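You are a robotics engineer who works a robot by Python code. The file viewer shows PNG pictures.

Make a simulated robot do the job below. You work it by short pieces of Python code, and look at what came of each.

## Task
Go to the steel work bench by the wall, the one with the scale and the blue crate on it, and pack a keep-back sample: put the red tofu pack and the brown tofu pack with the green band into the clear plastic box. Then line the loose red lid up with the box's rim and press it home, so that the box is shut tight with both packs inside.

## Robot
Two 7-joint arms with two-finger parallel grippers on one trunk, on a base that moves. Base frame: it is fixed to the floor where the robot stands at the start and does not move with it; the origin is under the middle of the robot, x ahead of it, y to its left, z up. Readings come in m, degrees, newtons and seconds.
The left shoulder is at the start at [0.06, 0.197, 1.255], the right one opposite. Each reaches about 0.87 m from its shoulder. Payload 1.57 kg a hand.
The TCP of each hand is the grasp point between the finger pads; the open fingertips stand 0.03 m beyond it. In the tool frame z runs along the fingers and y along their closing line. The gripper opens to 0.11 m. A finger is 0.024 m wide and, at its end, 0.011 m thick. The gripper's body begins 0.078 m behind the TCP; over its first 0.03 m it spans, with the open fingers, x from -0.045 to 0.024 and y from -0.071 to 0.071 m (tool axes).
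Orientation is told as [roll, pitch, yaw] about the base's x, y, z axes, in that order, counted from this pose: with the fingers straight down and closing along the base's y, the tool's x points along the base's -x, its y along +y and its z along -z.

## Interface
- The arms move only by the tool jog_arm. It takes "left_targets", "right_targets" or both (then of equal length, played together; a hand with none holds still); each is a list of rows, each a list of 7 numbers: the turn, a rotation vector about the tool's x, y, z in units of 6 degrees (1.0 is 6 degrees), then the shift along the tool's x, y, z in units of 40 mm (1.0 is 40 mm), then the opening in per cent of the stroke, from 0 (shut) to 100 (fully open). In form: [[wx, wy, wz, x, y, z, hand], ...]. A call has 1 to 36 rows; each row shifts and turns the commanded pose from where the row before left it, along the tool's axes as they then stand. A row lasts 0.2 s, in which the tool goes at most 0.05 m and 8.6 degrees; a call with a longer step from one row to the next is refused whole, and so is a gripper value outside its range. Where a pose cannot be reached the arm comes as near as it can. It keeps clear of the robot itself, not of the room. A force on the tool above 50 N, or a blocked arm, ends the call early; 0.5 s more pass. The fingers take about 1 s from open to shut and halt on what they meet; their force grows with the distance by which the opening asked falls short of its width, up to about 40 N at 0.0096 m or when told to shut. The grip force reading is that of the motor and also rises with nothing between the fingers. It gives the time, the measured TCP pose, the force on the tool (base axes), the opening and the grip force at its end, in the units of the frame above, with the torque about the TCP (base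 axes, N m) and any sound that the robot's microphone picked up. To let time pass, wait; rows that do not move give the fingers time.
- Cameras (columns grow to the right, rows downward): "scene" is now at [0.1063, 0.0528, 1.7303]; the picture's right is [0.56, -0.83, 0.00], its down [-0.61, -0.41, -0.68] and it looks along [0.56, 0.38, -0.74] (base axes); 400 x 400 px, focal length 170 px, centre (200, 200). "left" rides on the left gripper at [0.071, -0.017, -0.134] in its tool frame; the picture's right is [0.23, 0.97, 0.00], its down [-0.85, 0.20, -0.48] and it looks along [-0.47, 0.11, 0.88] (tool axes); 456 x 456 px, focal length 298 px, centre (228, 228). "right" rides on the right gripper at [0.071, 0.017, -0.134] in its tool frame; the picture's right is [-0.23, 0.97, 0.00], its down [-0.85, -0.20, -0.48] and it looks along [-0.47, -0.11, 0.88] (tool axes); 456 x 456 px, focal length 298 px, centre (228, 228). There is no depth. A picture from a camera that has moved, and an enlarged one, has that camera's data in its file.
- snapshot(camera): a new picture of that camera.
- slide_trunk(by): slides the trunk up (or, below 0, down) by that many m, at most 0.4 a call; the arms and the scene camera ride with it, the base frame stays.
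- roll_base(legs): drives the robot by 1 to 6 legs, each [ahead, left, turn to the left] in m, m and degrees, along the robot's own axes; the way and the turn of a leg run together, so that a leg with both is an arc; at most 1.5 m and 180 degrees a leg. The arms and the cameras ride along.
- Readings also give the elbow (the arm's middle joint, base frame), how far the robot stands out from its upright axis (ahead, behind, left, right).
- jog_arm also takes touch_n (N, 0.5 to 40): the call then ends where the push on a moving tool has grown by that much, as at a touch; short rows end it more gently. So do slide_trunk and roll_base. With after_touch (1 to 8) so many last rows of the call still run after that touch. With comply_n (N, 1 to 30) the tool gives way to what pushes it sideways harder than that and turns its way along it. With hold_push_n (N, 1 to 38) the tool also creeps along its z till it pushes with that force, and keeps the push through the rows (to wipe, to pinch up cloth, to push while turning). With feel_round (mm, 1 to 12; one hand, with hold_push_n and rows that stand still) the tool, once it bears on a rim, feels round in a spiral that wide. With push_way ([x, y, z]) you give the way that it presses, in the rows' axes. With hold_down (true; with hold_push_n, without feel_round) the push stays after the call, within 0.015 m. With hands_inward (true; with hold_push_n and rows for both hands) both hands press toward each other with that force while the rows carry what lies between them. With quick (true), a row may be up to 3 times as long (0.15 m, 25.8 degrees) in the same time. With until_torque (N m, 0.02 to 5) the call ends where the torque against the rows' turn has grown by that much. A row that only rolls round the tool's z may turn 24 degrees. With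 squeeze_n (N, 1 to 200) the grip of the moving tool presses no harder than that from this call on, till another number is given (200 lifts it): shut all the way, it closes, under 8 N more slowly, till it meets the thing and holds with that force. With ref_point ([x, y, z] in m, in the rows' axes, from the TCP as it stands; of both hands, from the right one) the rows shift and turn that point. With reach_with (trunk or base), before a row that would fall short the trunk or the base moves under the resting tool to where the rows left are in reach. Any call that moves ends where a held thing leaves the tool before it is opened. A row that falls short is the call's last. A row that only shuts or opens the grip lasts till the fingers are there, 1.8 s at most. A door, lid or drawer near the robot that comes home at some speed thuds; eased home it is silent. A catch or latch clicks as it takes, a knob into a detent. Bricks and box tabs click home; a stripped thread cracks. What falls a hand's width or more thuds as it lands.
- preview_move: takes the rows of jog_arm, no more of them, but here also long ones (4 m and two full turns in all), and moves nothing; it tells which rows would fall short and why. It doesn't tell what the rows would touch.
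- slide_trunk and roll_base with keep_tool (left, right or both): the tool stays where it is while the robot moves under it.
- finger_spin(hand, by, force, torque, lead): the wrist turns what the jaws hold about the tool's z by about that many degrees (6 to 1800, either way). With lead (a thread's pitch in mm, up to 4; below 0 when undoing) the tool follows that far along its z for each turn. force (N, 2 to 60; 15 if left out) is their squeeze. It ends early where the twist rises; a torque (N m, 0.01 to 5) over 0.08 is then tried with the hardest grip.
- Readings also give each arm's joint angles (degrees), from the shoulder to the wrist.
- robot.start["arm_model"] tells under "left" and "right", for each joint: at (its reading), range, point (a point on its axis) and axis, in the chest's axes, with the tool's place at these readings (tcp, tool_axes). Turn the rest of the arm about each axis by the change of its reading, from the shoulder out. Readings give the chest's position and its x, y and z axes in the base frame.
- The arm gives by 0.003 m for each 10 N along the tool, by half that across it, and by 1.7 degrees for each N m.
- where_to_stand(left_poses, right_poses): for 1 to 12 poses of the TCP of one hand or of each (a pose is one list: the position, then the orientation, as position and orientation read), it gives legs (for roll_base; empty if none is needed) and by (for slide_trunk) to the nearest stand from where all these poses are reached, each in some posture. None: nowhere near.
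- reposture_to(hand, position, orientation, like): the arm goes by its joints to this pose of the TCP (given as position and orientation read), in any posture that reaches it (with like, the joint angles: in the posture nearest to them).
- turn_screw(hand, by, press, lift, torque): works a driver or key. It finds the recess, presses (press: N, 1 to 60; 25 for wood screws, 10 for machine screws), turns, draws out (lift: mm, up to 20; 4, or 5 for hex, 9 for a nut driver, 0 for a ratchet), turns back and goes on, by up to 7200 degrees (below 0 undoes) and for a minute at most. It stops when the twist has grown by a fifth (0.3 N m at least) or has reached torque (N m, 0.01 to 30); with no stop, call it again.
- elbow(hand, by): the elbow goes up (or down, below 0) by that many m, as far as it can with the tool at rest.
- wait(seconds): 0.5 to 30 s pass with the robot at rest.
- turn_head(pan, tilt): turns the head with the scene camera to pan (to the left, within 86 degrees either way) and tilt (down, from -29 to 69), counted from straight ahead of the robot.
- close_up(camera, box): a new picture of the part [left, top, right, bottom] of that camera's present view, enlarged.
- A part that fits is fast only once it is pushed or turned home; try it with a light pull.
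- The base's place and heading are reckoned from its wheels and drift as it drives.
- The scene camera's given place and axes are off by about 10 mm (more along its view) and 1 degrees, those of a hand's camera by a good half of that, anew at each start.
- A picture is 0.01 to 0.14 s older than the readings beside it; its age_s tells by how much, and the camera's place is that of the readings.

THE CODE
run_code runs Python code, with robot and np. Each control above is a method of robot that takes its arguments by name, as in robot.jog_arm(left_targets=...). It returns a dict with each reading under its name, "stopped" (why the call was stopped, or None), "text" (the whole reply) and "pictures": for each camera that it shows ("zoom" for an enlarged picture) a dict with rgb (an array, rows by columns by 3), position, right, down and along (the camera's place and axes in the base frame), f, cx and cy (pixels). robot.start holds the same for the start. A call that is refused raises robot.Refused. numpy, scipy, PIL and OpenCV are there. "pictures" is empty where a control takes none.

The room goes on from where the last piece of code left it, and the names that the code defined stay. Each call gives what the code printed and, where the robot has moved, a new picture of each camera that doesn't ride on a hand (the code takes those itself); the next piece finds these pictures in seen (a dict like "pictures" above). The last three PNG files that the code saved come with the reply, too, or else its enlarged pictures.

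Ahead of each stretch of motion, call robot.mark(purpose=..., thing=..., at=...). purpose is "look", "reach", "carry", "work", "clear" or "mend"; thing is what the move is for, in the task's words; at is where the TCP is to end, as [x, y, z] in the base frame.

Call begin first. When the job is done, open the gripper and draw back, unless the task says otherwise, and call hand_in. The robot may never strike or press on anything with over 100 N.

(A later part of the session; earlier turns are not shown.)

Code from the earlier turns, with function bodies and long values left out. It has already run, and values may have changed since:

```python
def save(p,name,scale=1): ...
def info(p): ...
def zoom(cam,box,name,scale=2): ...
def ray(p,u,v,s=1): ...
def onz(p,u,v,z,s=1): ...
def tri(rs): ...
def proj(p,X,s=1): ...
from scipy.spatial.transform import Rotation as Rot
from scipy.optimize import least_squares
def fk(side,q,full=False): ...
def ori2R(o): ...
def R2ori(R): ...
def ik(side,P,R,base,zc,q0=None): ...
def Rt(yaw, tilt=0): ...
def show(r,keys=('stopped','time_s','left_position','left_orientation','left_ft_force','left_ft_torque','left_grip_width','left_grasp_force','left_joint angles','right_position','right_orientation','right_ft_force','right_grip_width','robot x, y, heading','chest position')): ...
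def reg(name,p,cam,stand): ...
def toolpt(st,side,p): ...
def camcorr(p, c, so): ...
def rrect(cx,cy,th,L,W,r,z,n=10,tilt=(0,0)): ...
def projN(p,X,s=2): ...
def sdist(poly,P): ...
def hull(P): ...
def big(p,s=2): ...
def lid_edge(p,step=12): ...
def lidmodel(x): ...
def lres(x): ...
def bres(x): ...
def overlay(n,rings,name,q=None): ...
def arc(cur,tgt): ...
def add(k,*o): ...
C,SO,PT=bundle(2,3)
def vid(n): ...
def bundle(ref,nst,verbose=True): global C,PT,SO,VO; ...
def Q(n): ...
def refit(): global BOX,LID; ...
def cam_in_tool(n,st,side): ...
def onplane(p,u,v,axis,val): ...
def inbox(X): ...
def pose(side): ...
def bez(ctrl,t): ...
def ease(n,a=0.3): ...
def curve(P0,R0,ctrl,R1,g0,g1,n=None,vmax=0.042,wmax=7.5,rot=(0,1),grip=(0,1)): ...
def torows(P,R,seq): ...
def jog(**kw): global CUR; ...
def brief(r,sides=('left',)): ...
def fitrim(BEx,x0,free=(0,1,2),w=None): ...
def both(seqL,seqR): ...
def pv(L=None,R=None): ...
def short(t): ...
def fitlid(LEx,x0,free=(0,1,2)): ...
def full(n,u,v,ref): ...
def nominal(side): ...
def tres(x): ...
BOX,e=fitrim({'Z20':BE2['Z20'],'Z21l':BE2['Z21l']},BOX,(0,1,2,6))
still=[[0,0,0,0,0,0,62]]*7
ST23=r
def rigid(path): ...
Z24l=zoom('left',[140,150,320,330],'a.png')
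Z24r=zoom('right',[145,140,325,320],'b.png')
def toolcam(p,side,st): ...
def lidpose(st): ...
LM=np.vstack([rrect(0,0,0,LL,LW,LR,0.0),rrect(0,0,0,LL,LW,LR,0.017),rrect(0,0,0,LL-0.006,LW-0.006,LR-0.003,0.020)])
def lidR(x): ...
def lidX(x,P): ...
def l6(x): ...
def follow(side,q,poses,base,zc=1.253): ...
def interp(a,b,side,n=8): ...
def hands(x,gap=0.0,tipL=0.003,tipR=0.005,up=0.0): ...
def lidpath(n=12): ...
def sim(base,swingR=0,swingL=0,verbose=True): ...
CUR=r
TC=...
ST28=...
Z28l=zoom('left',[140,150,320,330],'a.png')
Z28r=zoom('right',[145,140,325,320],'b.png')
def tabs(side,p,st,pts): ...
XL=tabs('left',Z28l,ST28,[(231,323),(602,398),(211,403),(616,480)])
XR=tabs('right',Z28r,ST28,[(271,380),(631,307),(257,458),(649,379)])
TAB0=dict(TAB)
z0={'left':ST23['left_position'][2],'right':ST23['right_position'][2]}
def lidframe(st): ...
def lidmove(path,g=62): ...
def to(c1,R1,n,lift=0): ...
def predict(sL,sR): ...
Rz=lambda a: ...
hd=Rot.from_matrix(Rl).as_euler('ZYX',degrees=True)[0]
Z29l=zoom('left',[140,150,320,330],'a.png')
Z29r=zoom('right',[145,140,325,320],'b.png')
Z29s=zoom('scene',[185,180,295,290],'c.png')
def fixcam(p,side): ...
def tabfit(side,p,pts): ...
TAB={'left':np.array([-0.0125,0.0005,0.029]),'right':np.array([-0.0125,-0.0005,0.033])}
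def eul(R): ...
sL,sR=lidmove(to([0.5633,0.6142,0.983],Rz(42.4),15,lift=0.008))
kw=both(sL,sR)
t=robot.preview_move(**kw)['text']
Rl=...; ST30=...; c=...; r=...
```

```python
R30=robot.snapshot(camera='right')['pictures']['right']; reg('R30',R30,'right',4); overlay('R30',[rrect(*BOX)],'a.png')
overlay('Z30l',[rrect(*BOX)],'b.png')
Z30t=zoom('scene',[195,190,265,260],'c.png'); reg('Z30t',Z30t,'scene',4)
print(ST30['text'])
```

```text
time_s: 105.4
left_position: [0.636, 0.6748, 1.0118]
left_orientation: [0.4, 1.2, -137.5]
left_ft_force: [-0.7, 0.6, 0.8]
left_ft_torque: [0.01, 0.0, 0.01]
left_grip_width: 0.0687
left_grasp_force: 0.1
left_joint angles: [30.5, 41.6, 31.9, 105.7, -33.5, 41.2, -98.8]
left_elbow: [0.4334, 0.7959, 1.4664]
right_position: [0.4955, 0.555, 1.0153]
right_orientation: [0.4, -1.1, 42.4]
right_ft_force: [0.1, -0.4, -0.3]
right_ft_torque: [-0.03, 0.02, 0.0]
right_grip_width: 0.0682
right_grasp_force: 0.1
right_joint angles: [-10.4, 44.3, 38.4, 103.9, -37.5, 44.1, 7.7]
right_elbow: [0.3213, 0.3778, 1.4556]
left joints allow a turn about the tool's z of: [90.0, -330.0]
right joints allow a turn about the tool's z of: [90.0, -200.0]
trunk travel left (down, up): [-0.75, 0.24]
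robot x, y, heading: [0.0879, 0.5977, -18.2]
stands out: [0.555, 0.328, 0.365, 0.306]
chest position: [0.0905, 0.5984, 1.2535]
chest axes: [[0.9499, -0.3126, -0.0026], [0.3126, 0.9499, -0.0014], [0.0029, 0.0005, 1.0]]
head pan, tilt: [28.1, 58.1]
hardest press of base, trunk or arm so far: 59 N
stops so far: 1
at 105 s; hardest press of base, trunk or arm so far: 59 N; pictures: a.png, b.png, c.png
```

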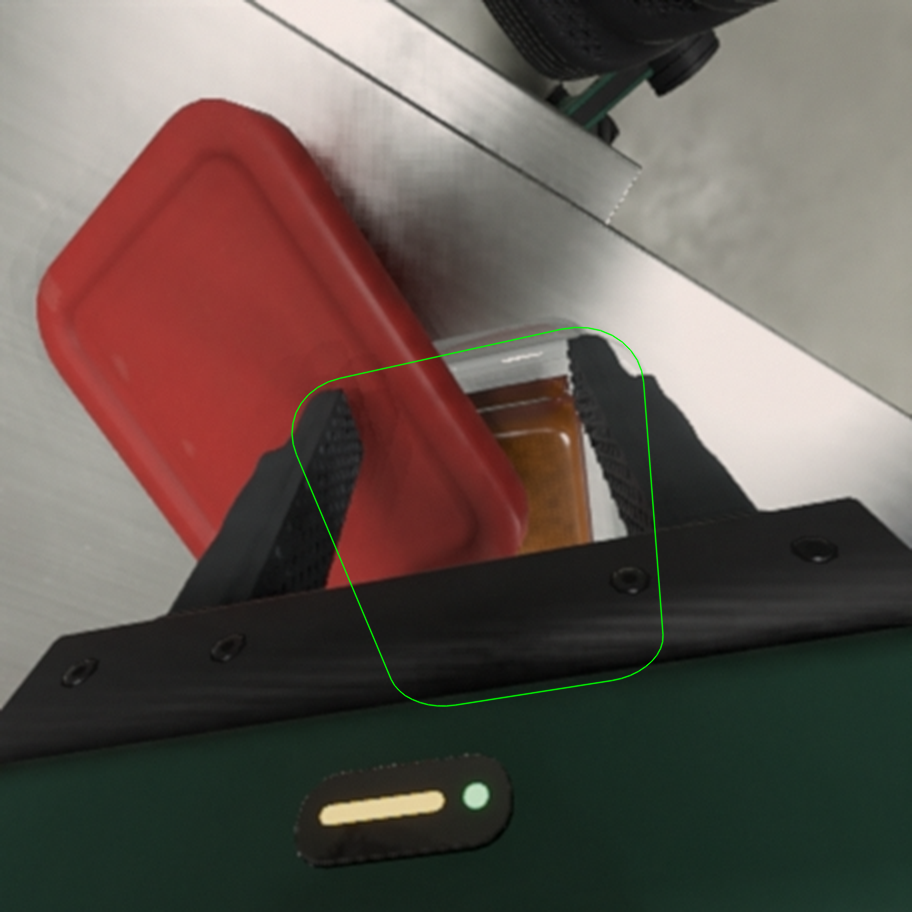

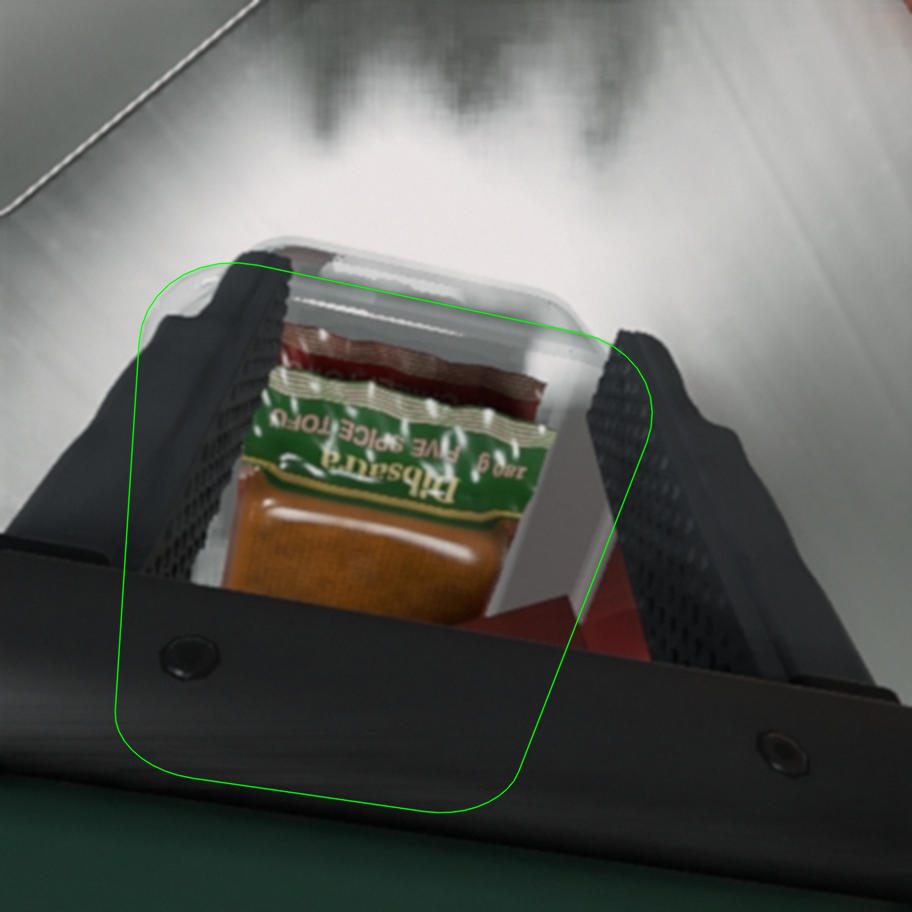

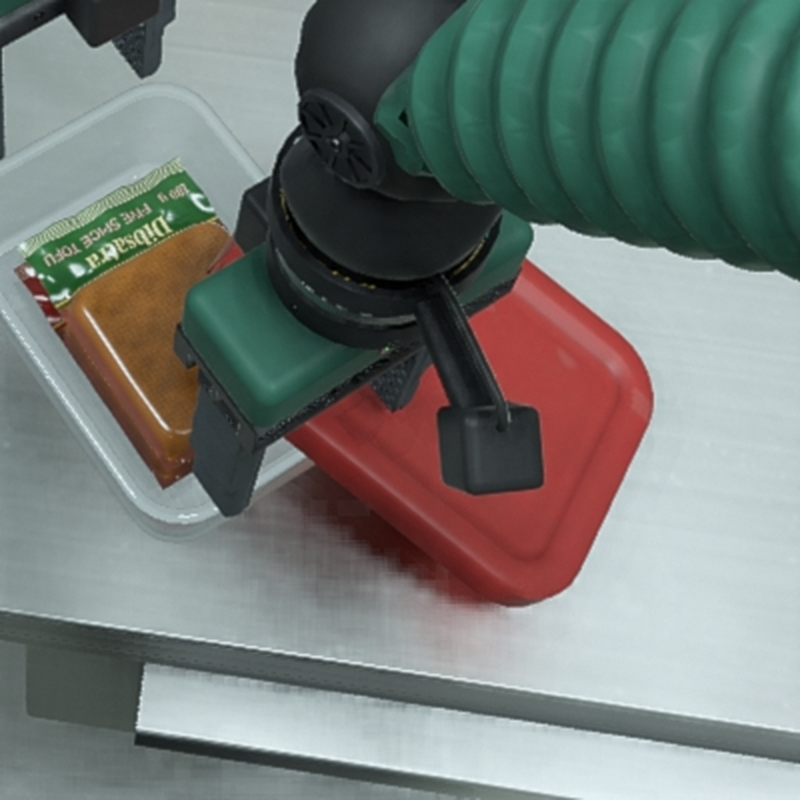

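```python
SIL={'R30':[(212,98),(180,108),(110,188),(52,265),(38,300),(45,345),(70,388),(130,468),(195,555),(245,105),(280,123),(305,150),(370,245),(440,350),(500,445),(525,497),(527,530)],
     'Z30t':[(530,262),(590,314),(635,357),(652,395),(645,432),(610,508),(575,580),(548,600),(510,606),(480,595),(400,530),(290,440)]}
PTS=[('Z30l',568,596,[0.0955,-0.0245,-0.0095]),('R30',121,367,[-0.0500,-0.0413,0.015]),('R30',187,448,[-0.0095,-0.0372,0.015])]
def l6(x):
    M=lidX(x,LM); out=[]
    for n,P in SIL.items():
        q=Q(n); d=np.linalg.norm(q['position']-x[:3]); out+=list(sdist(hull(projN(q,M)),np.array(P,float))/(2*q['f'])*d*1000*(0.3 if n.endswith('t') else 1))
    for n,u,v,X in PTS:
        q=Q(n); Xw=lidX(x,X); out+=list((proj(q,Xw,2)-[u,v])/(2*q['f'])*np.linalg.norm(q['position']-Xw)*1000*0.7)
    low=lidX(x,[[-0.0947,0.0245,-0.0095],[-0.0947,-0.0245,-0.0095]])[:,2].min(); out.append((low-0.8995)*1000*0.7)
    return np.array(out)
s=least_squares(l6,[0.53,0.5,0.94,68,-20,0],loss='soft_l1',f_scale=0.7,x_scale=[.01,.01,.01,1,1,1]); LP=s.x; print(LP,s.fun.round(1))
print('tabs',lidX(LP,[[sx*0.0947,y,-0.0095] for sx in(1,-1) for y in(0.0245,-0.0245)]),'upper skirt',lidX(LP,[[0.0945,0.04,0],[0.0945,-0.04,0],[0.0945,0,0.02]]),'lower skirt',lidX(LP,[[-0.0945,0.04,0],[-0.0945,-0.04,0],[-0.0945,0,0.02]]))
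M=lidX(LP,LM); overlay('R30',[M[:40],M[80:],rrect(*BOX)],'a.png'); overlay('Z30t',[M[:40],M[80:],rrect(*BOX)],'c.png')
rim=rrect(*BOX[:6],0.956,n=30); loc=(rim-LP[:3])@lidR(LP); ins=(np.abs(loc[:,0])<0.095)&(np.abs(loc[:,1])<0.069); print('rim under lid (lid frame)',loc[ins][::5])
```

```text
[  0.5531   0.5101   0.9391  65.1841 -20.1861  10.2348] [-0.3 -1.   0.2 -0.1 -0.1 -0.3  0.1 -0.7 -1.5  0.3 -0.8 -0.6  0.6  1.1
  0.5 -0.7 -0.   0.3 -0.   0.3  1.   1.1  1.1  1.   1.1  0.3 -0.1 -0.4
 -0.5 -2.6 -1.2  0.1 -0.   0.2 -0.1 -4.1]
tabs [[0.5677 0.6032 0.9671]
 [0.6127 0.5856 0.9589]
 [0.4931 0.4418 0.9018]
 [0.5381 0.4243 0.8936]] upper skirt [[0.5535 0.6049 0.9784]
 [0.627  0.5763 0.9651]
 [0.5907 0.5829 0.9902]] lower skirt [[0.4791 0.4439 0.9132]
 [0.5526 0.4153 0.8999]
 [0.5162 0.4219 0.925 ]]
rim under lid (lid frame) [[0.0048 0.0351 0.0102]
 [0.0031 0.0284 0.012 ]
 [0.0031 0.0215 0.0132]
 [0.005  0.0146 0.0138]
 [0.0085 0.0085 0.0136]
 [0.0134 0.0034 0.0127]]
at 105 s; hardest press of base, trunk or arm so far: 59 N; pictures: a.png, c.png
```

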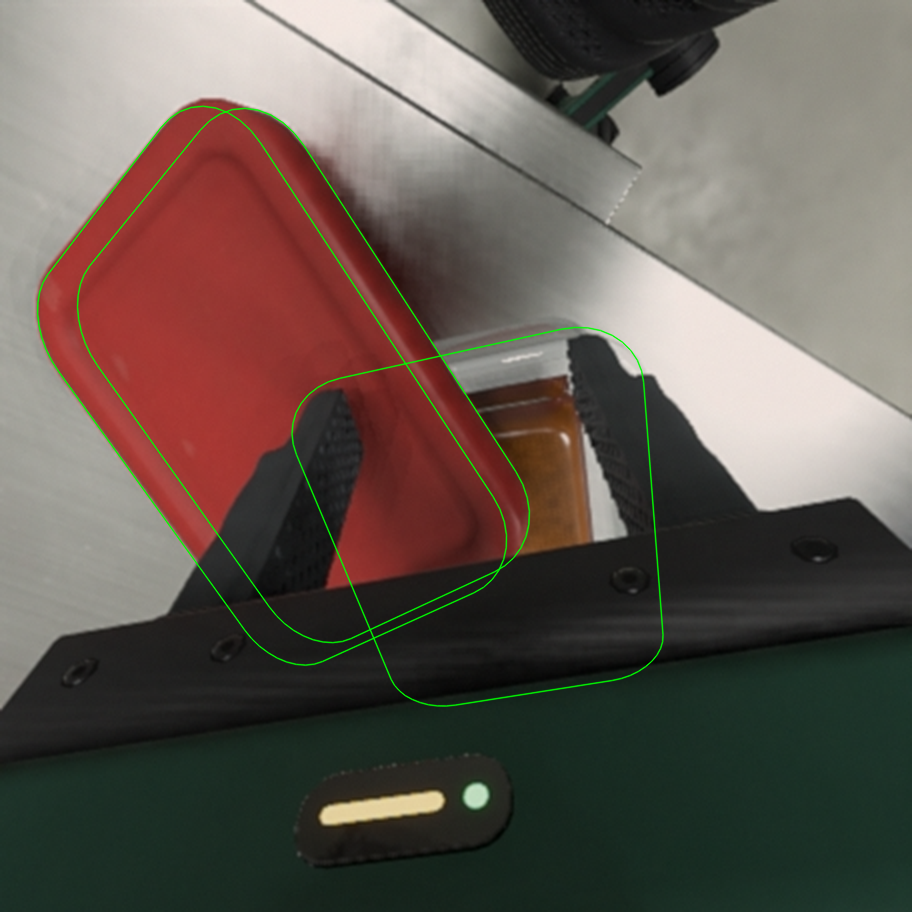

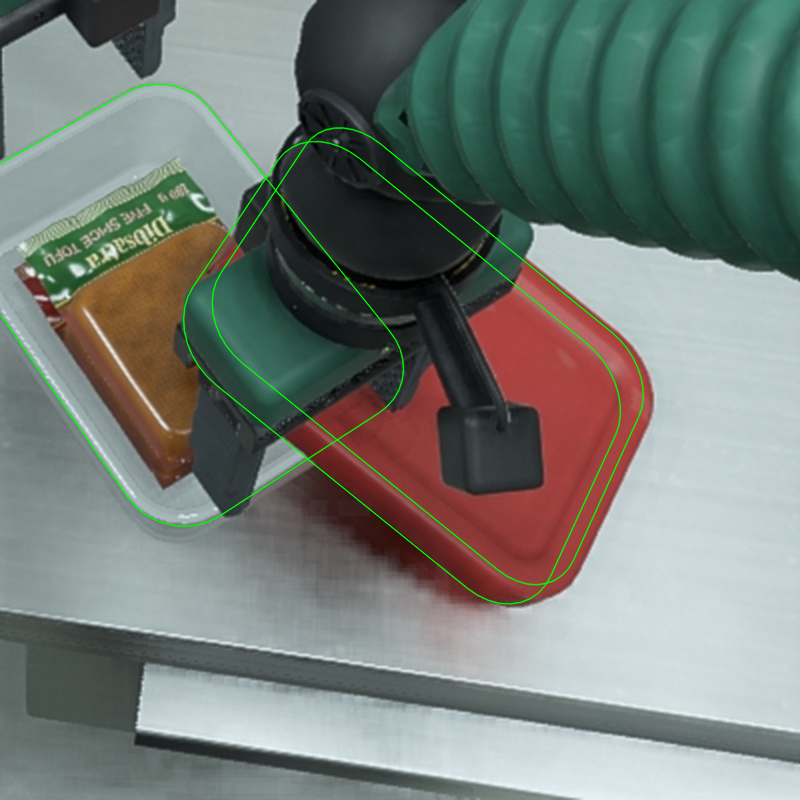

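```python
def l6b(x):
    e=l6(x); e[-1]*=4; return e
s=least_squares(l6b,LP,loss='soft_l1',f_scale=1.5,x_scale=[.01,.01,.01,1,1,1]); LPb=s.x; print(LPb,s.fun.round(1))
LP0=(LP+LPb)/2; nz=lidR(LP0)[:,2]; ex=lidR(LP0)[:,0]
(pL,RLt),_=hands(LP0,0.008,tipL=0,up=0.014); _,(pR,RRt)=hands(LP0,0.007,tipR=0.006,up=0.02)
PL,R_L=pose('left'); PR,R_R=pose('right')
sL=curve(PL,R_L,[pL+ex*0.03+nz*0.01,pL],RLt,62,62,n=11); sR=curve(PR,R_R,[PR+[0,-0.05,0.03],pR+nz*0.06,pR],RRt,62,62,n=11)
predict(sL,sR)
def tipclear(seq,x):
    m=9
    for P,R,_ in seq:
        T=np.array([P+R@np.array([a,b,0.03]) for a in(-0.012,0.012) for b in(-0.045,-0.034,0.034,0.045)]); loc=(T-x[:3])@lidR(x)
        d=np.maximum.reduce([np.abs(loc[:,0])-0.095,np.abs(loc[:,1])-0.069,loc[:,2]-0.02]); m=min(m,d.min())
    return m
print('clear of lid',tipclear(sL,LP0),tipclear(sR,LP0),pL,pR)
kw=both(sL,sR); t=robot.preview_move(**kw)['text']; print(t)
if t.startswith('every') and min(tipclear(sL,LP0),tipclear(sR,LP0))>0.005:
    robot.mark(purpose='mend',thing='red lid',at=hands(LP0)[1][0].tolist())
    r=jog(**kw); brief(r,('left','right')); ST31=r
    Z31l=zoom('left',[100,110,360,370],'a.png'); reg('Z31l',Z31l,'left',4)
    Z31r=zoom('right',[100,100,360,360],'b.png'); reg('Z31r',Z31r,'right',4)
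    Z31s=zoom('scene',[180,175,280,275],'c.png'); reg('Z31s',Z31s,'scene',4)
    print(projN(Q('Z31l'),lidX(LP0,TC[:4])).round(),projN(Q('Z31r'),lidX(LP0,TC[4:])).round())
```

```text
[  0.5525   0.512    0.9433  63.7359 -18.6263  12.4383] [-0.1 -1.1 -0.2 -0.9 -0.6 -0.4  0.1 -0.7 -1.5  0.  -1.5 -1.6  0.3  1.7
  1.9 -0.3 -2.3  0.4  0.2  0.5  1.2  1.2  1.4  1.5  1.7  0.8  0.1 -0.1
  0.  -2.2 -1.9  0.3  0.6  0.7  1.2 -0.8]
left min q1 -1.0 end [ -1.  47.  20.  92. -35.  64. -57.]
right min q1 -9.0 end [ 31.  65.  51. 101. -37.  43. -53.]
clear of lid 0.007499999999999937 0.00649999999999995 [0.601  0.5918 1.0199] [0.5087 0.3933 0.9553]
every row is in reach
t 108.1 stopped None
left [0.5977, 0.5901, 1.0201] [-11.4, 19.5, -115.8] F [0.1, 1.1, -0.7] T [0.01, 0.05, 0.0] w 0.0687 gf 0.0 q [-1.4, 46.5, 19.9, 92.7, -35.3, 63.6, -56.3]
right [0.5088, 0.3924, 0.9553] [11.2, -19.5, 64.5] F [-0.6, -0.4, -0.4] T [-0.02, -0.01, 0.0] w 0.0682 gf 0.0 q [31.4, 64.5, 51.6, 101.6, -37.3, 42.9, -52.4]
chest [0.0904, 0.5944, 1.2529] ["left joints allow a turn about the tool's z of: [130.0, -170.0]", "right joints allow a turn about the tool's z of: [290.0, -140.0]", 'hardest press of base, trunk or arm so far: 59 N', 'stops so far: 1']
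[[548. 408.]
 [307. 359.]
 [293. 408.]
 [557. 461.]] [[363. 381.]
 [589. 335.]
 [601. 376.]
 [355. 426.]]
at 108 s; hardest press of base, trunk or arm so far: 59 N; pictures: scene, a.png, b.png, c.png
```

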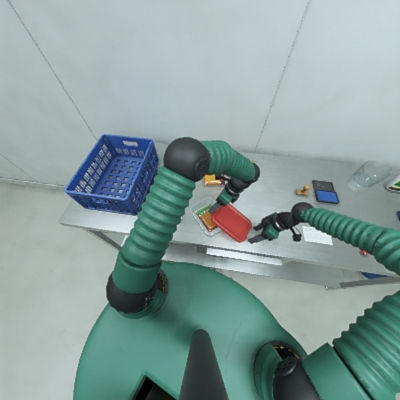

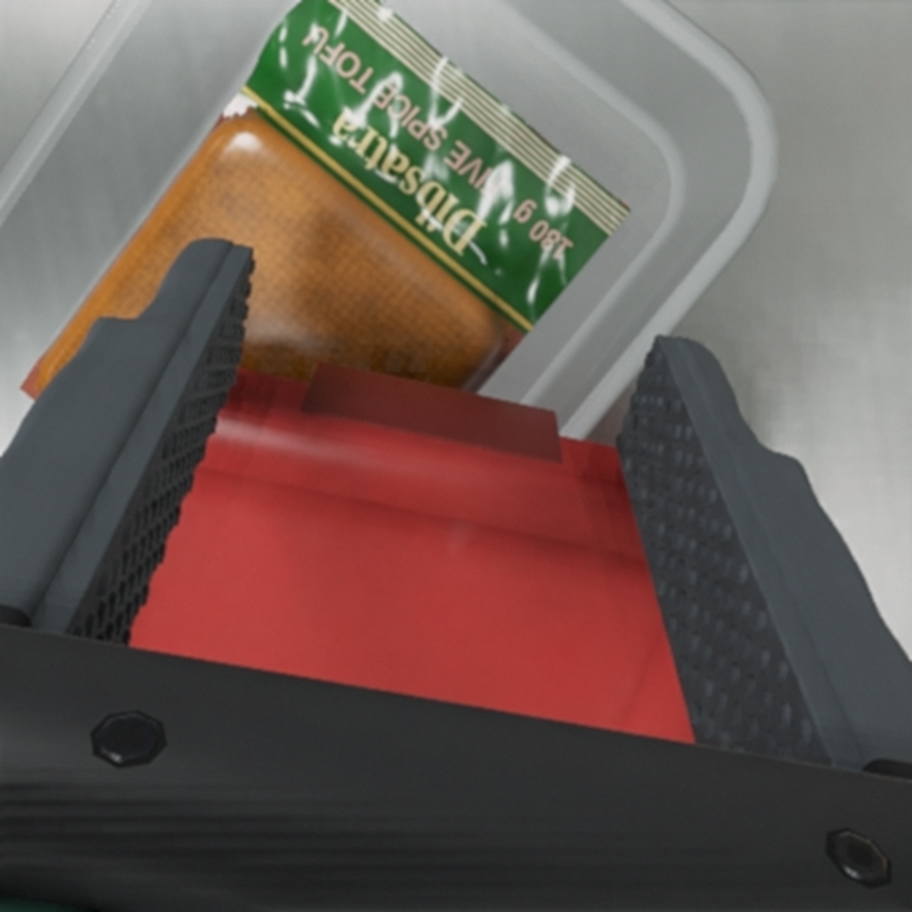

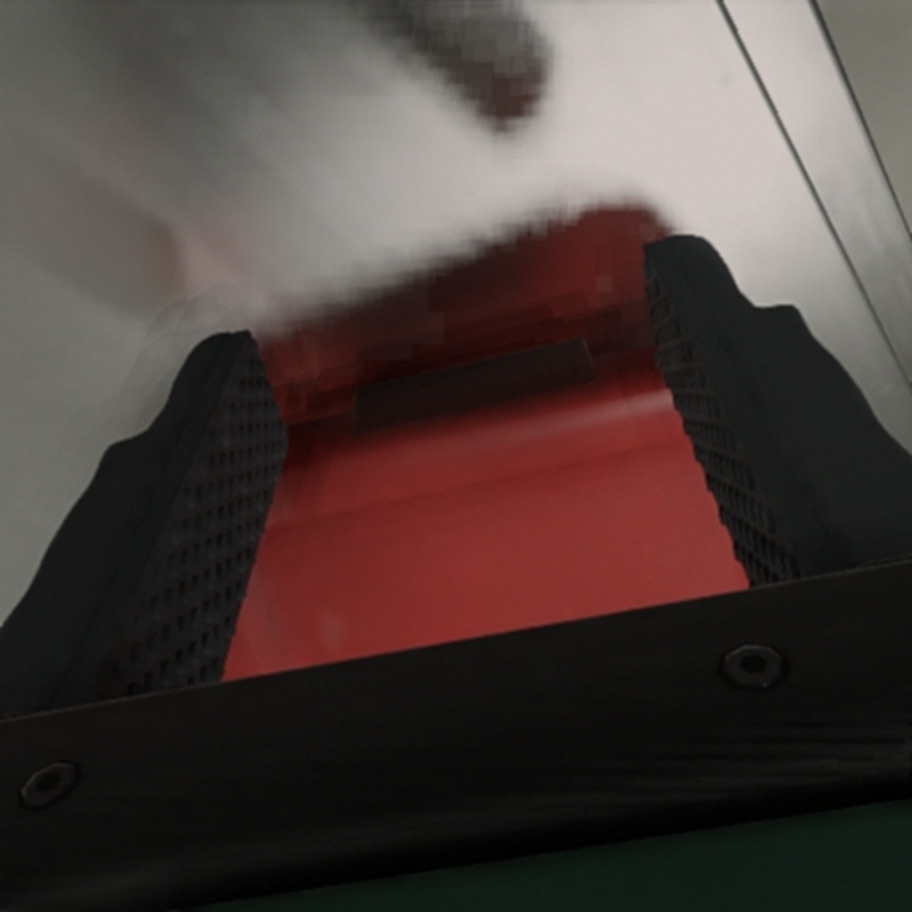

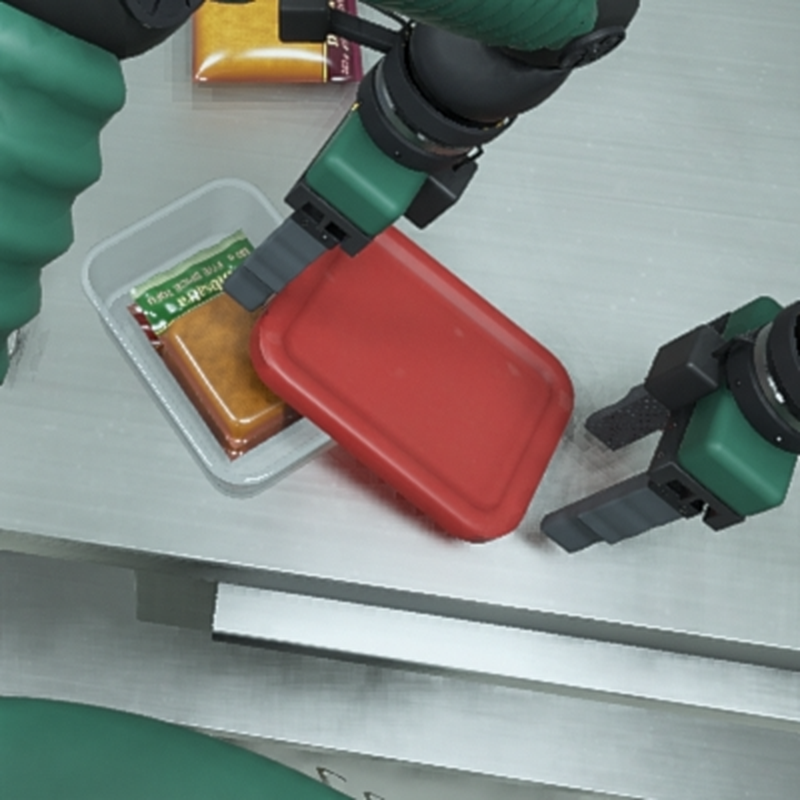

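```python
TC=np.array([[sx*0.094,y,z] for sx in(1,-1) for y,z in[(-0.0245,-0.0095),(0.0245,-0.0095),(0.0245,0.0105),(-0.0245,0.0105)]])
PTS+= [('Z31l',u,v,X) for (u,v),X in zip([(555,411),(316,363),(302,410),(563,462)],TC[:4])]+[('Z31r',u,v,X) for (u,v),X in zip([(358,387),(584,341),(595,381),(351,431)],TC[4:])]
s=least_squares(l6,LP0,loss='soft_l1',f_scale=1.0,x_scale=[.01,.01,.01,1,1,1]); LP1=s.x; print(LP0,LP1,s.fun.round(1))
LP0=LP1; nz=lidR(LP0)[:,2]; ex=lidR(LP0)[:,0]
def tips(P,R): return np.array([P+R@np.array([a,b,0.03]) for a in(-0.012,0.012) for b in(-0.044,-0.034,0.034,0.044)])
for tl in np.arange(-0.005,0.01,0.0005):
    (pL,RLt),_=hands(LP0,0.002,tipL=tl)
    if tips(pL,RLt)[:,2].min()>0.9605: break
for tr in np.arange(-0.005,0.012,0.0005):
    _,(pR,RRt)=hands(LP0,0.002,tipR=tr)
    if tips(pR,RRt)[:,2].min()>0.9012: break
print(tl,tr,pL,pR)
PL,R_L=pose('left'); PR,R_R=pose('right')
sL=curve(PL,R_L,[pL+nz*0.005+ex*0.003,pL],RLt,62,62,n=5); sR=curve(PR,R_R,[pR+nz*0.01-ex*0.002,pR],RRt,62,62,n=5)
robot.mark(purpose='mend',thing='red lid',at=pR.tolist())
r=jog(**both(sL,sR)); brief(r,('left','right'))
Z32l=zoom('left',[140,150,320,330],'a.png'); reg('Z32l',Z32l,'left',4)
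Z32r=zoom('right',[145,140,325,320],'b.png'); reg('Z32r',Z32r,'right',4)
print(tips(*pose('left'))[:,2].min(),tips(*pose('right'))[:,2].min())
```

```text
[  0.5528   0.5111   0.9412  64.46   -19.4062  11.3366] [  0.5534   0.5108   0.9399  64.3972 -19.1093  11.0458] [ 0.3 -0.5  0.1 -0.6 -0.5 -0.5  0.1 -0.6 -1.3  0.6 -0.7 -0.8  0.7  1.7
  1.5 -0.1 -0.6  0.3  0.   0.3  1.   1.1  1.2  1.3  1.4  0.6  0.  -0.3
 -0.3 -2.  -2.5  0.2  0.2  0.4  0.3 -0.5 -0.  -0.5 -0.2 -0.4 -0.2 -0.4
 -0.1  0.3 -0.8  0.2 -0.9  0.3 -0.7  0.3 -0.8 -2.7]
-0.003000000000000002 0.009499999999999988 [0.5986 0.5932 1.0004] [0.5104 0.4036 0.941 ]
t 109.4 stopped None
left [0.5994, 0.5931, 0.9986] [-11.1, 19.3, -115.7] F [-0.2, -0.5, -0.2] T [-0.03, 0.03, 0.03] w 0.0687 gf 0.0 q [-1.3, 48.4, 19.1, 93.1, -36.1, 60.9, -55.7]
right [0.5101, 0.4041, 0.9397] [11.2, -19.5, 64.5] F [-0.2, 0.5, -0.1] T [0.0, -0.03, 0.0] w 0.0682 gf 0.1 q [29.0, 66.0, 50.0, 101.1, -38.1, 40.8, -51.0]
chest [0.0904, 0.5946, 1.2529] ["left joints allow a turn about the tool's z of: [130.0, -170.0]", "right joints allow a turn about the tool's z of: [290.0, -140.0]", 'hardest press of base, trunk or arm so far: 59 N', 'stops so far: 1']
0.9588545725165714 0.8998975390071732
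at 109 s; hardest press of base, trunk or arm so far: 59 N; pictures: scene, a.png, b.png
```

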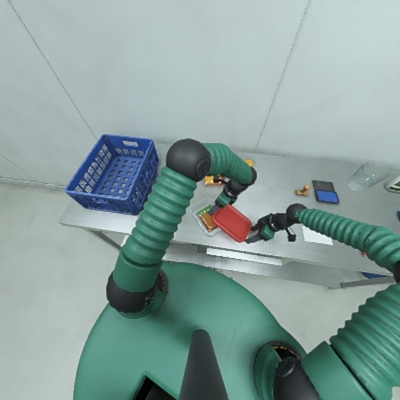

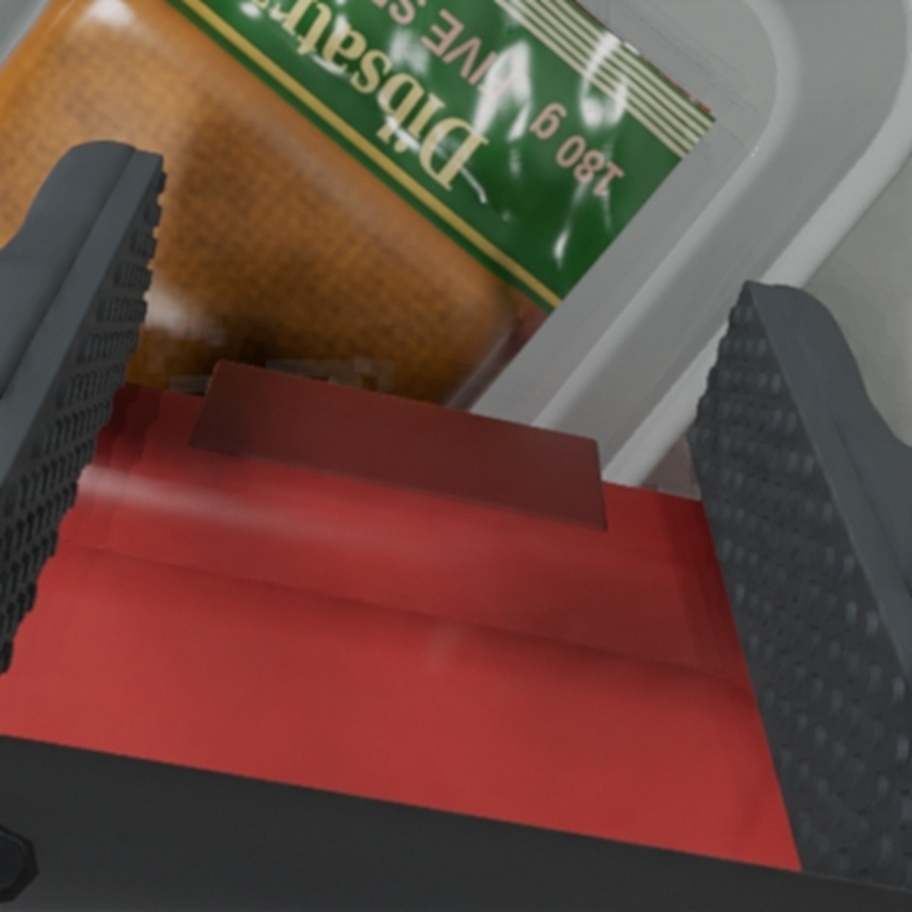

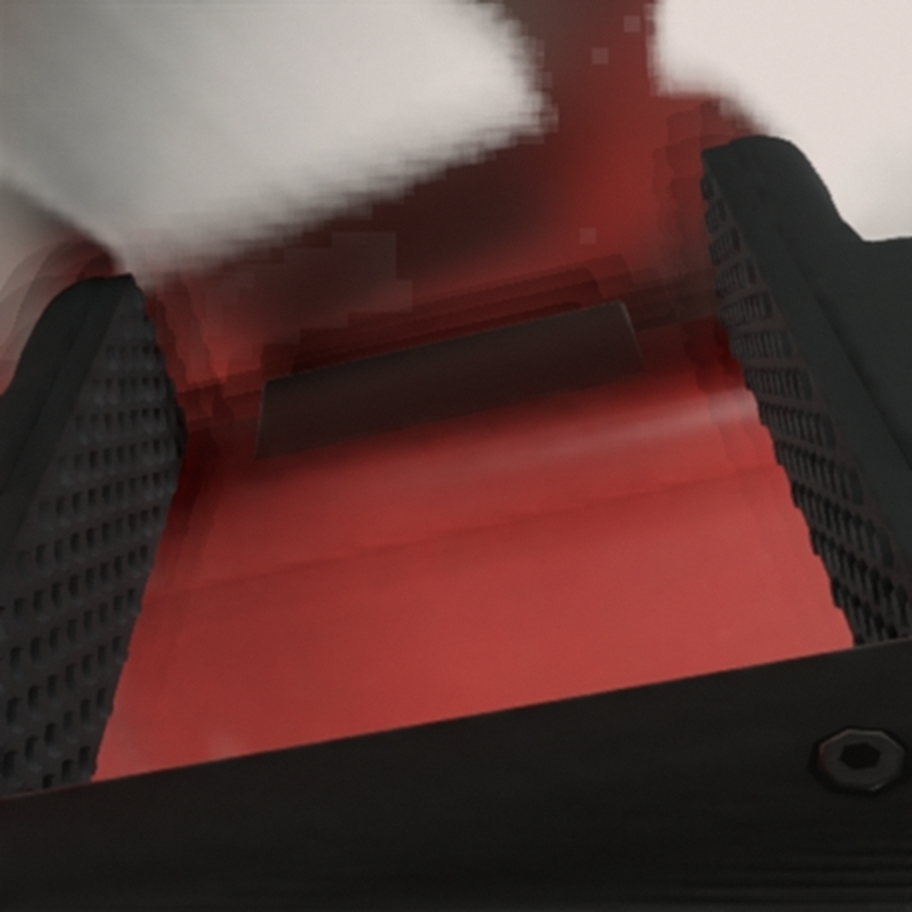

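```python
r=jog(left_targets=still[:5],right_targets=still[:5],hold_push_n=8,hands_inward=True); brief(r,('left','right'))
if r['stopped'] is None:
    r=jog(left_targets=still[:6],right_targets=still[:6],hold_push_n=20,hands_inward=True); brief(r,('left','right')); ST33=r
Z33l=zoom('left',[140,150,320,330],'a.png'); reg('Z33l',Z33l,'left',4)
Z33r=zoom('right',[145,140,325,320],'b.png'); reg('Z33r',Z33r,'right',4)
```

```text
t 110.7 stopped None
left [0.5989, 0.5911, 1.0004] [-11.1, 19.5, -115.6] F [3.3, 5.8, 3.5] T [0.04, 0.0, -0.13] w 0.0687 gf 0.3 q [-1.8, 48.6, 19.0, 92.9, -36.3, 61.1, -55.3]
right [0.5109, 0.4055, 0.9419] [11.2, -19.0, 64.4] F [-3.1, -7.0, -2.1] T [-0.15, 0.09, -0.06] w 0.0682 gf 0.8 q [28.3, 65.7, 49.8, 100.8, -38.1, 41.1, -50.5]
chest [0.0901, 0.5947, 1.2529] ['left_mean force: [2.68, 5.93, 2.55]', 'right_mean force: [-2.38, -5.88, -0.84]', "left joints allow a turn about the tool's z of: [130.0, -170.0]", "right joints allow a turn about the tool's z of: [290.0, -140.0]", 'hardest press of base, trunk or arm so far: 59 N', 'stops so far: 1']
t 112.0 stopped None
left [0.5985, 0.5907, 1.0005] [-11.0, 20.1, -115.7] F [8.4, 16.1, 6.7] T [0.13, -0.05, -0.2] w 0.0687 gf 0.4 q [-2.4, 48.7, 18.7, 92.9, -36.7, 61.3, -54.7]
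right [0.5108, 0.4057, 0.9421] [11.0, -18.2, 64.5] F [-8.1, -16.5, -2.8] T [-0.33, 0.01, 0.28] w 0.0682 gf 0.1 q [27.6, 65.2, 49.4, 100.7, -38.2, 41.2, -49.8]
chest [0.09, 0.5948, 1.2529] ['left_mean force: [7.42, 15.31, 6.73]', 'right_mean force: [-6.96, -15.52, -3.0]', "left joints allow a turn about the tool's z of: [130.0, -160.0]", "right joints allow a turn about the tool's z of: [290.0, -140.0]", 'hardest press of base, trunk or arm so far: 59 N', 'stops so far: 1']
at 112 s; hardest press of base, trunk or arm so far: 59 N; pictures: scene, a.png, b.png
```

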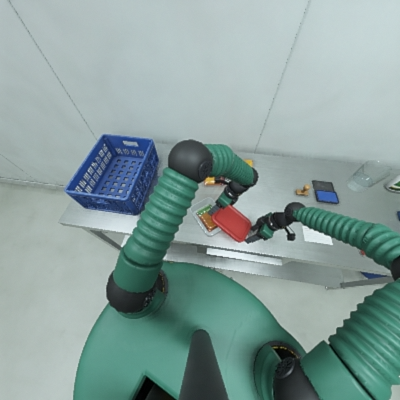

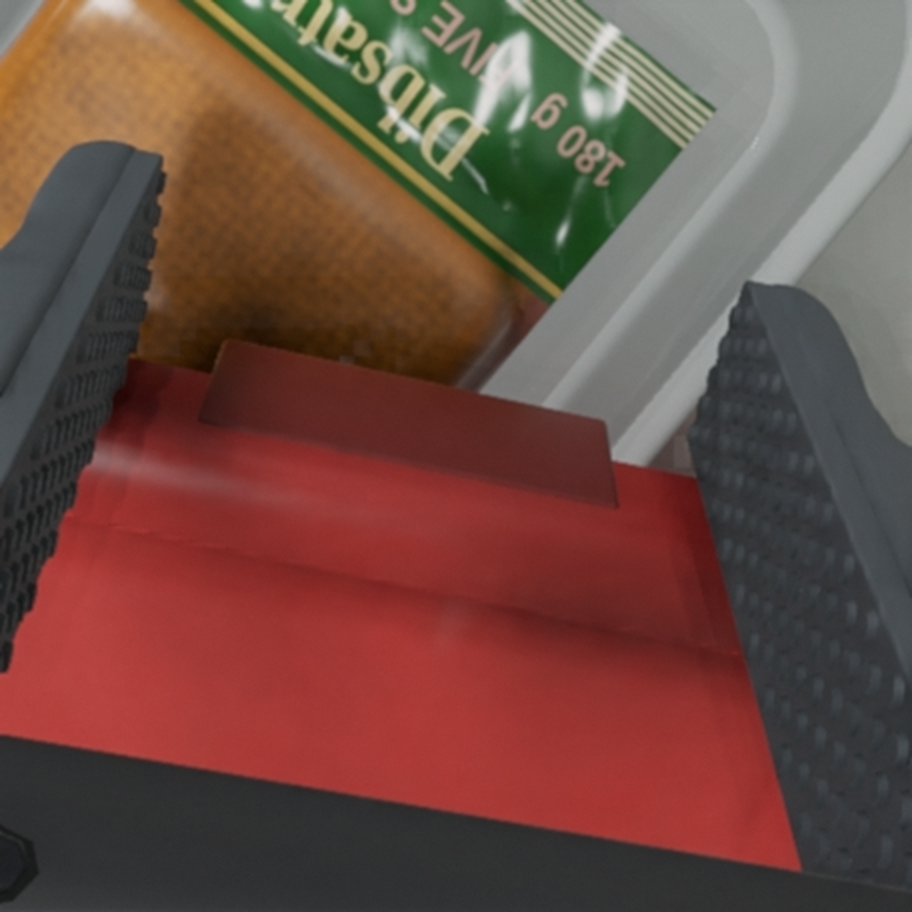

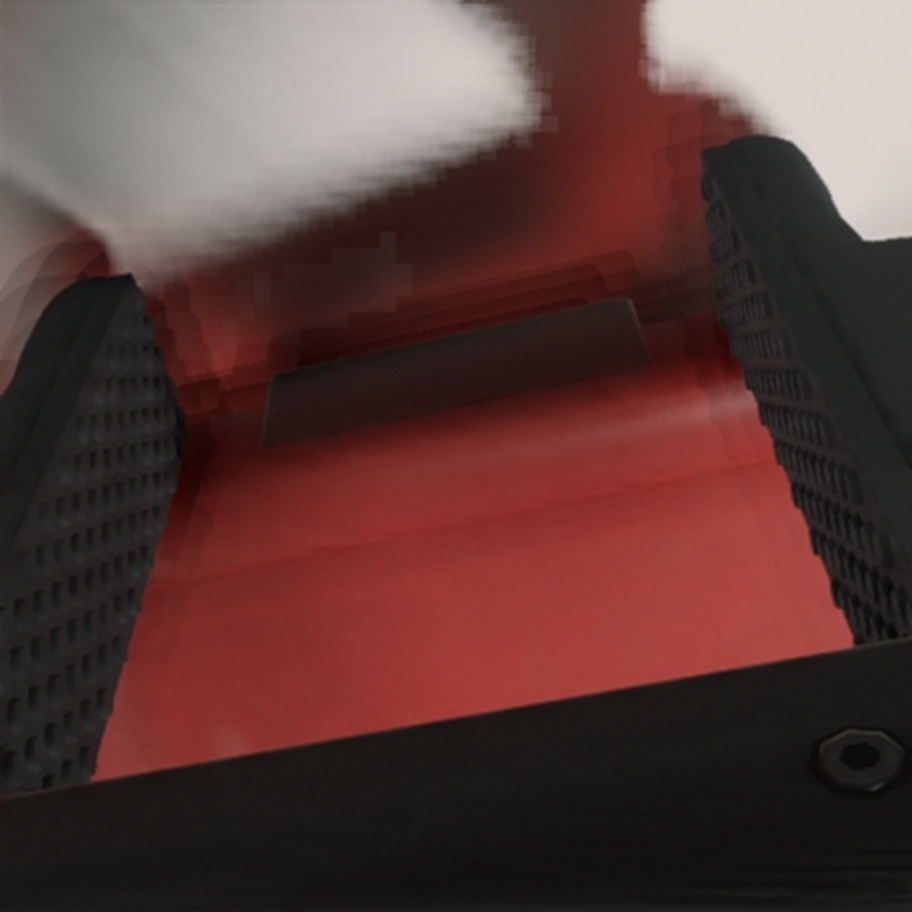

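```python
def settab(pl,ptsl,pr,ptsr):
    global TAB
    out={}
    for side,p,pts,ref,refx,zz in (('left',pl,ptsl,0.0233,0.0271,0.0251),('right',pr,ptsr,0.0221,0.0256,0.0238)):
        X,x,e=tabfit(side,p,pts); dz=0.6*(X.mean(0)[2]-ref)+0.4*(x[2]-refx); out[side]=np.array([-0.0125,(X.mean(0)[1]+x[1])/2,zz+dz]); print(side,X.mean(0),x,out[side])
    TAB=out
settab(Z33l,[(225,339),(606,419),(199,421),(618,508)],Z33r,[(274,373),(630,297),(262,447),(650,365)])
c,Rl=lidframe(CUR); print(c,eul(Rl))
sL,sR=lidmove(to([c[0],c[1]+0.004,0.986],Rz(eul(Rl)[0]),18,lift=0.008)); predict(sL,sR)
robot.mark(purpose='carry',thing='red lid',at=[0.485,0.542,0.985])
r=jog(**both(sL,sR),hold_push_n=20,hands_inward=True); brief(r,('left','right')); ST34=r
c,Rl=lidframe(CUR); print(c,eul(Rl))
Z34l=zoom('left',[140,150,320,330],'a.png'); reg('Z34l',Z34l,'left',4)
Z34r=zoom('right',[145,140,325,320],'b.png'); reg('Z34r',Z34r,'right',4)
Z34s=zoom('scene',[180,175,280,275],'c.png'); reg('Z34s',Z34s,'scene',4)
```

```text
left [-0.0115 -0.      0.0218] [-0.0136  0.0003  0.0254 -0.0104 -0.0042] [-0.0125  0.0001  0.0235]
right [-0.0115 -0.      0.0335] [-0.0139 -0.0005  0.0384  0.0166  0.0025] [-0.0125 -0.0003  0.0357]
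[0.5538 0.5092 0.9436] [ 63.945  -19.1556  11.1481]
left min q1 -2.0 end [ 18.  40.  28. 108. -29.  39. -70.]
right min q1 11.0 end [ 11.  44.  44. 107. -43.  48. -27.]
t 116.1 stopped None
left [0.6003, 0.6089, 1.0061] [-0.1, 0.8, -115.5] F [8.6, 17.2, -0.1] T [0.11, -0.19, -0.13] w 0.0687 gf 0.3 q [17.7, 39.6, 27.4, 108.2, -29.3, 39.1, -69.8]
right [0.508, 0.4164, 1.0222] [0.5, 1.6, 64.3] F [-8.5, -18.3, 0.2] T [-0.37, 0.23, 0.23] w 0.0682 gf 0.4 q [11.0, 43.8, 43.6, 106.5, -41.6, 48.2, -27.8]
chest [0.09, 0.5975, 1.2526] ["left joints allow a turn about the tool's z of: [130.0, -250.0]", "right joints allow a turn about the tool's z of: [220.0, -160.0]", 'hardest press of base, trunk or arm so far: 59 N', 'stops so far: 1']
[0.554  0.5123 0.9843] [64.3317  1.1201  0.2986]
at 116 s; hardest press of base, trunk or arm so far: 59 N; pictures: scene, a.png, b.png, c.png
```

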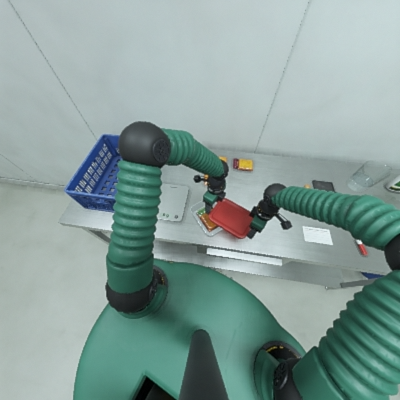

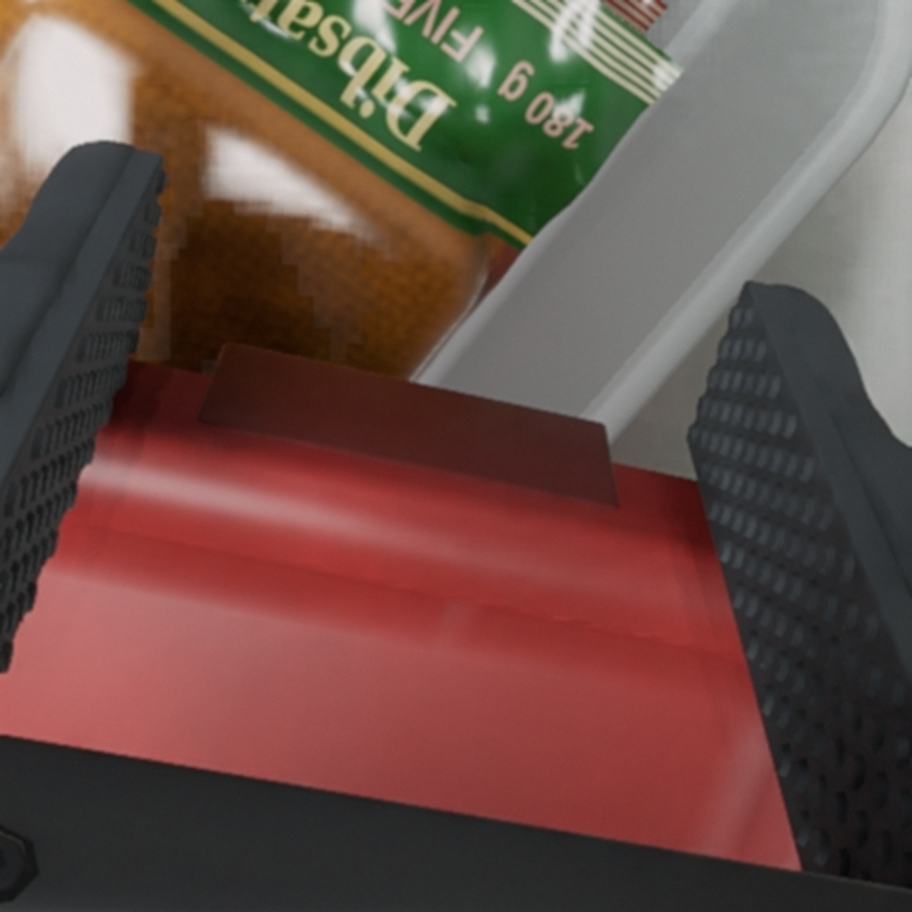

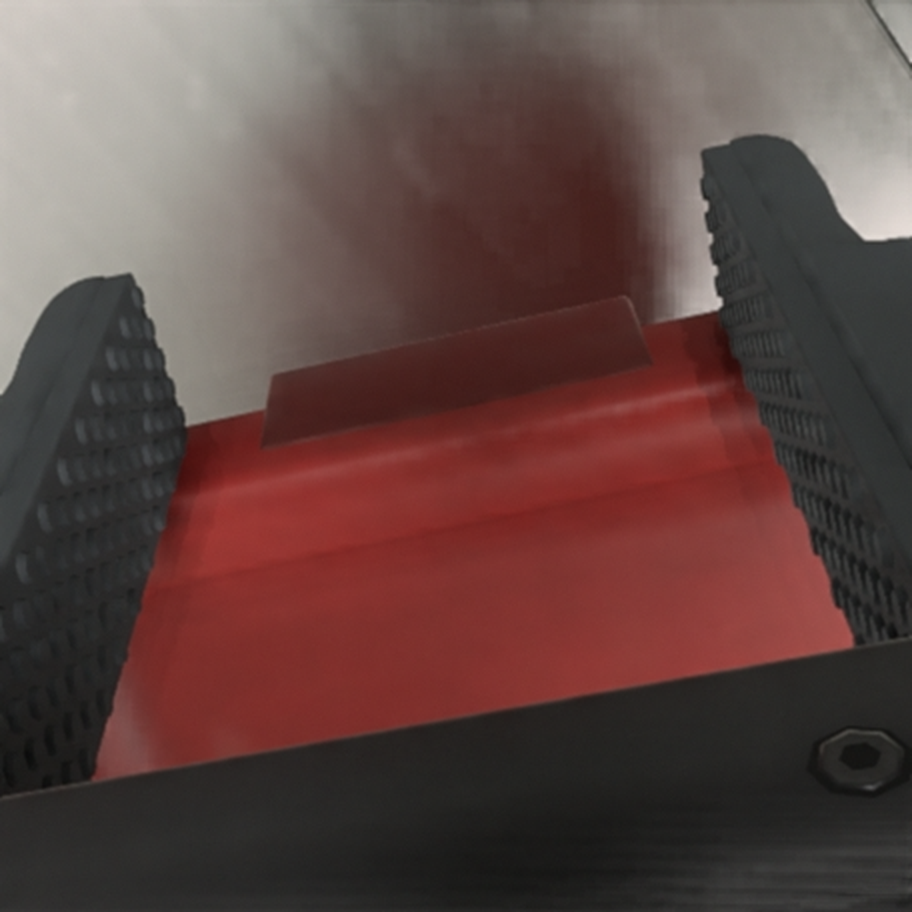

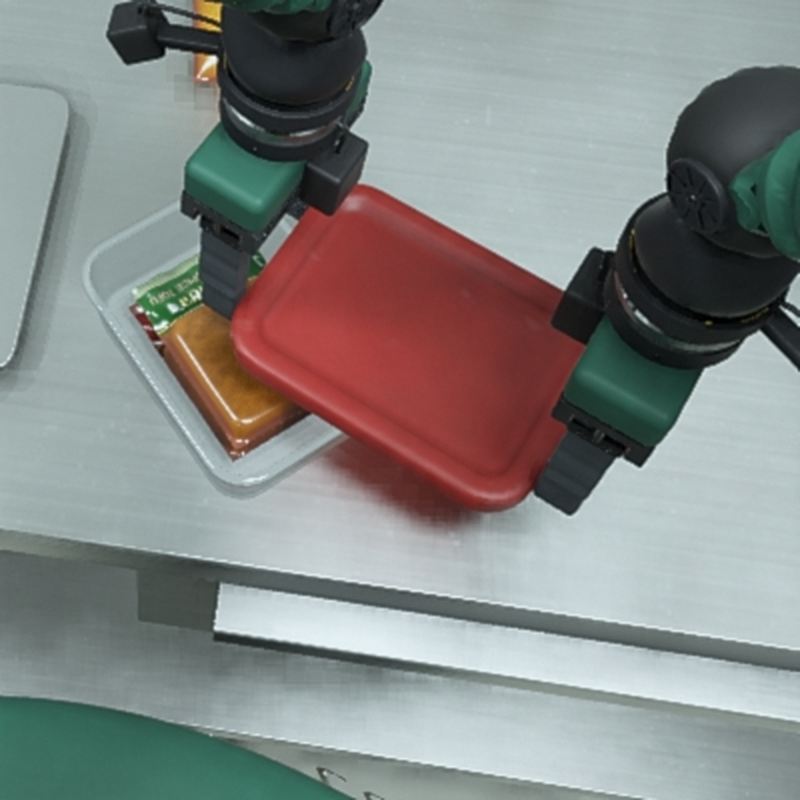

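```python
sL,sR=lidmove(to([0.5633,0.6142,0.982],Rz(42.4),28)); predict(sL,sR)
robot.mark(purpose='carry',thing='red lid',at=[0.485,0.542,0.985])
r=jog(**both(sL,sR),hold_push_n=20,hands_inward=True); brief(r,('left','right')); ST35=r
c,Rl=lidframe(CUR); print(c,eul(Rl))
Z35l=zoom('left',[100,90,360,350],'a.png'); reg('Z35l',Z35l,'left',4)
Z35r=zoom('right',[100,80,360,340],'b.png'); reg('Z35r',Z35r,'right',4)
Z35s=zoom('scene',[172,182,242,252],'c.png'); reg('Z35s',Z35s,'scene',4)
```

```text
left min q1 18.0 end [ 31.  43.  32. 104. -35.  41. -99.]
right min q1 -9.0 end [ -9.  43.  39. 106. -37.  45.   7.]
t 122.2 stopped None
left [0.6428, 0.687, 1.0062] [0.3, 2.0, -138.2] F [11.6, 17.6, 0.6] T [0.09, -0.16, -0.65] w 0.0692 gf 1.8 q [31.5, 42.7, 31.7, 104.7, -35.3, 41.0, -99.7]
right [0.484, 0.5461, 1.0197] [0.1, 0.5, 41.6] F [-12.7, -17.6, 0.3] T [-0.37, 0.3, -0.26] w 0.0682 gf 0.1 q [-10.1, 42.0, 37.8, 106.3, -36.0, 44.7, 7.9]
chest [0.0903, 0.597, 1.2531] ["left joints allow a turn about the tool's z of: [90.0, -330.0]", "right joints allow a turn about the tool's z of: [90.0, -200.0]", 'hardest press of base, trunk or arm so far: 59 N', 'stops so far: 1']
[0.5638 0.6165 0.9831] [41.5438  0.4827 -0.1012]
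at 122 s; hardest press of base, trunk or arm so far: 59 N; pictures: scene, a.png, b.png, c.png
```

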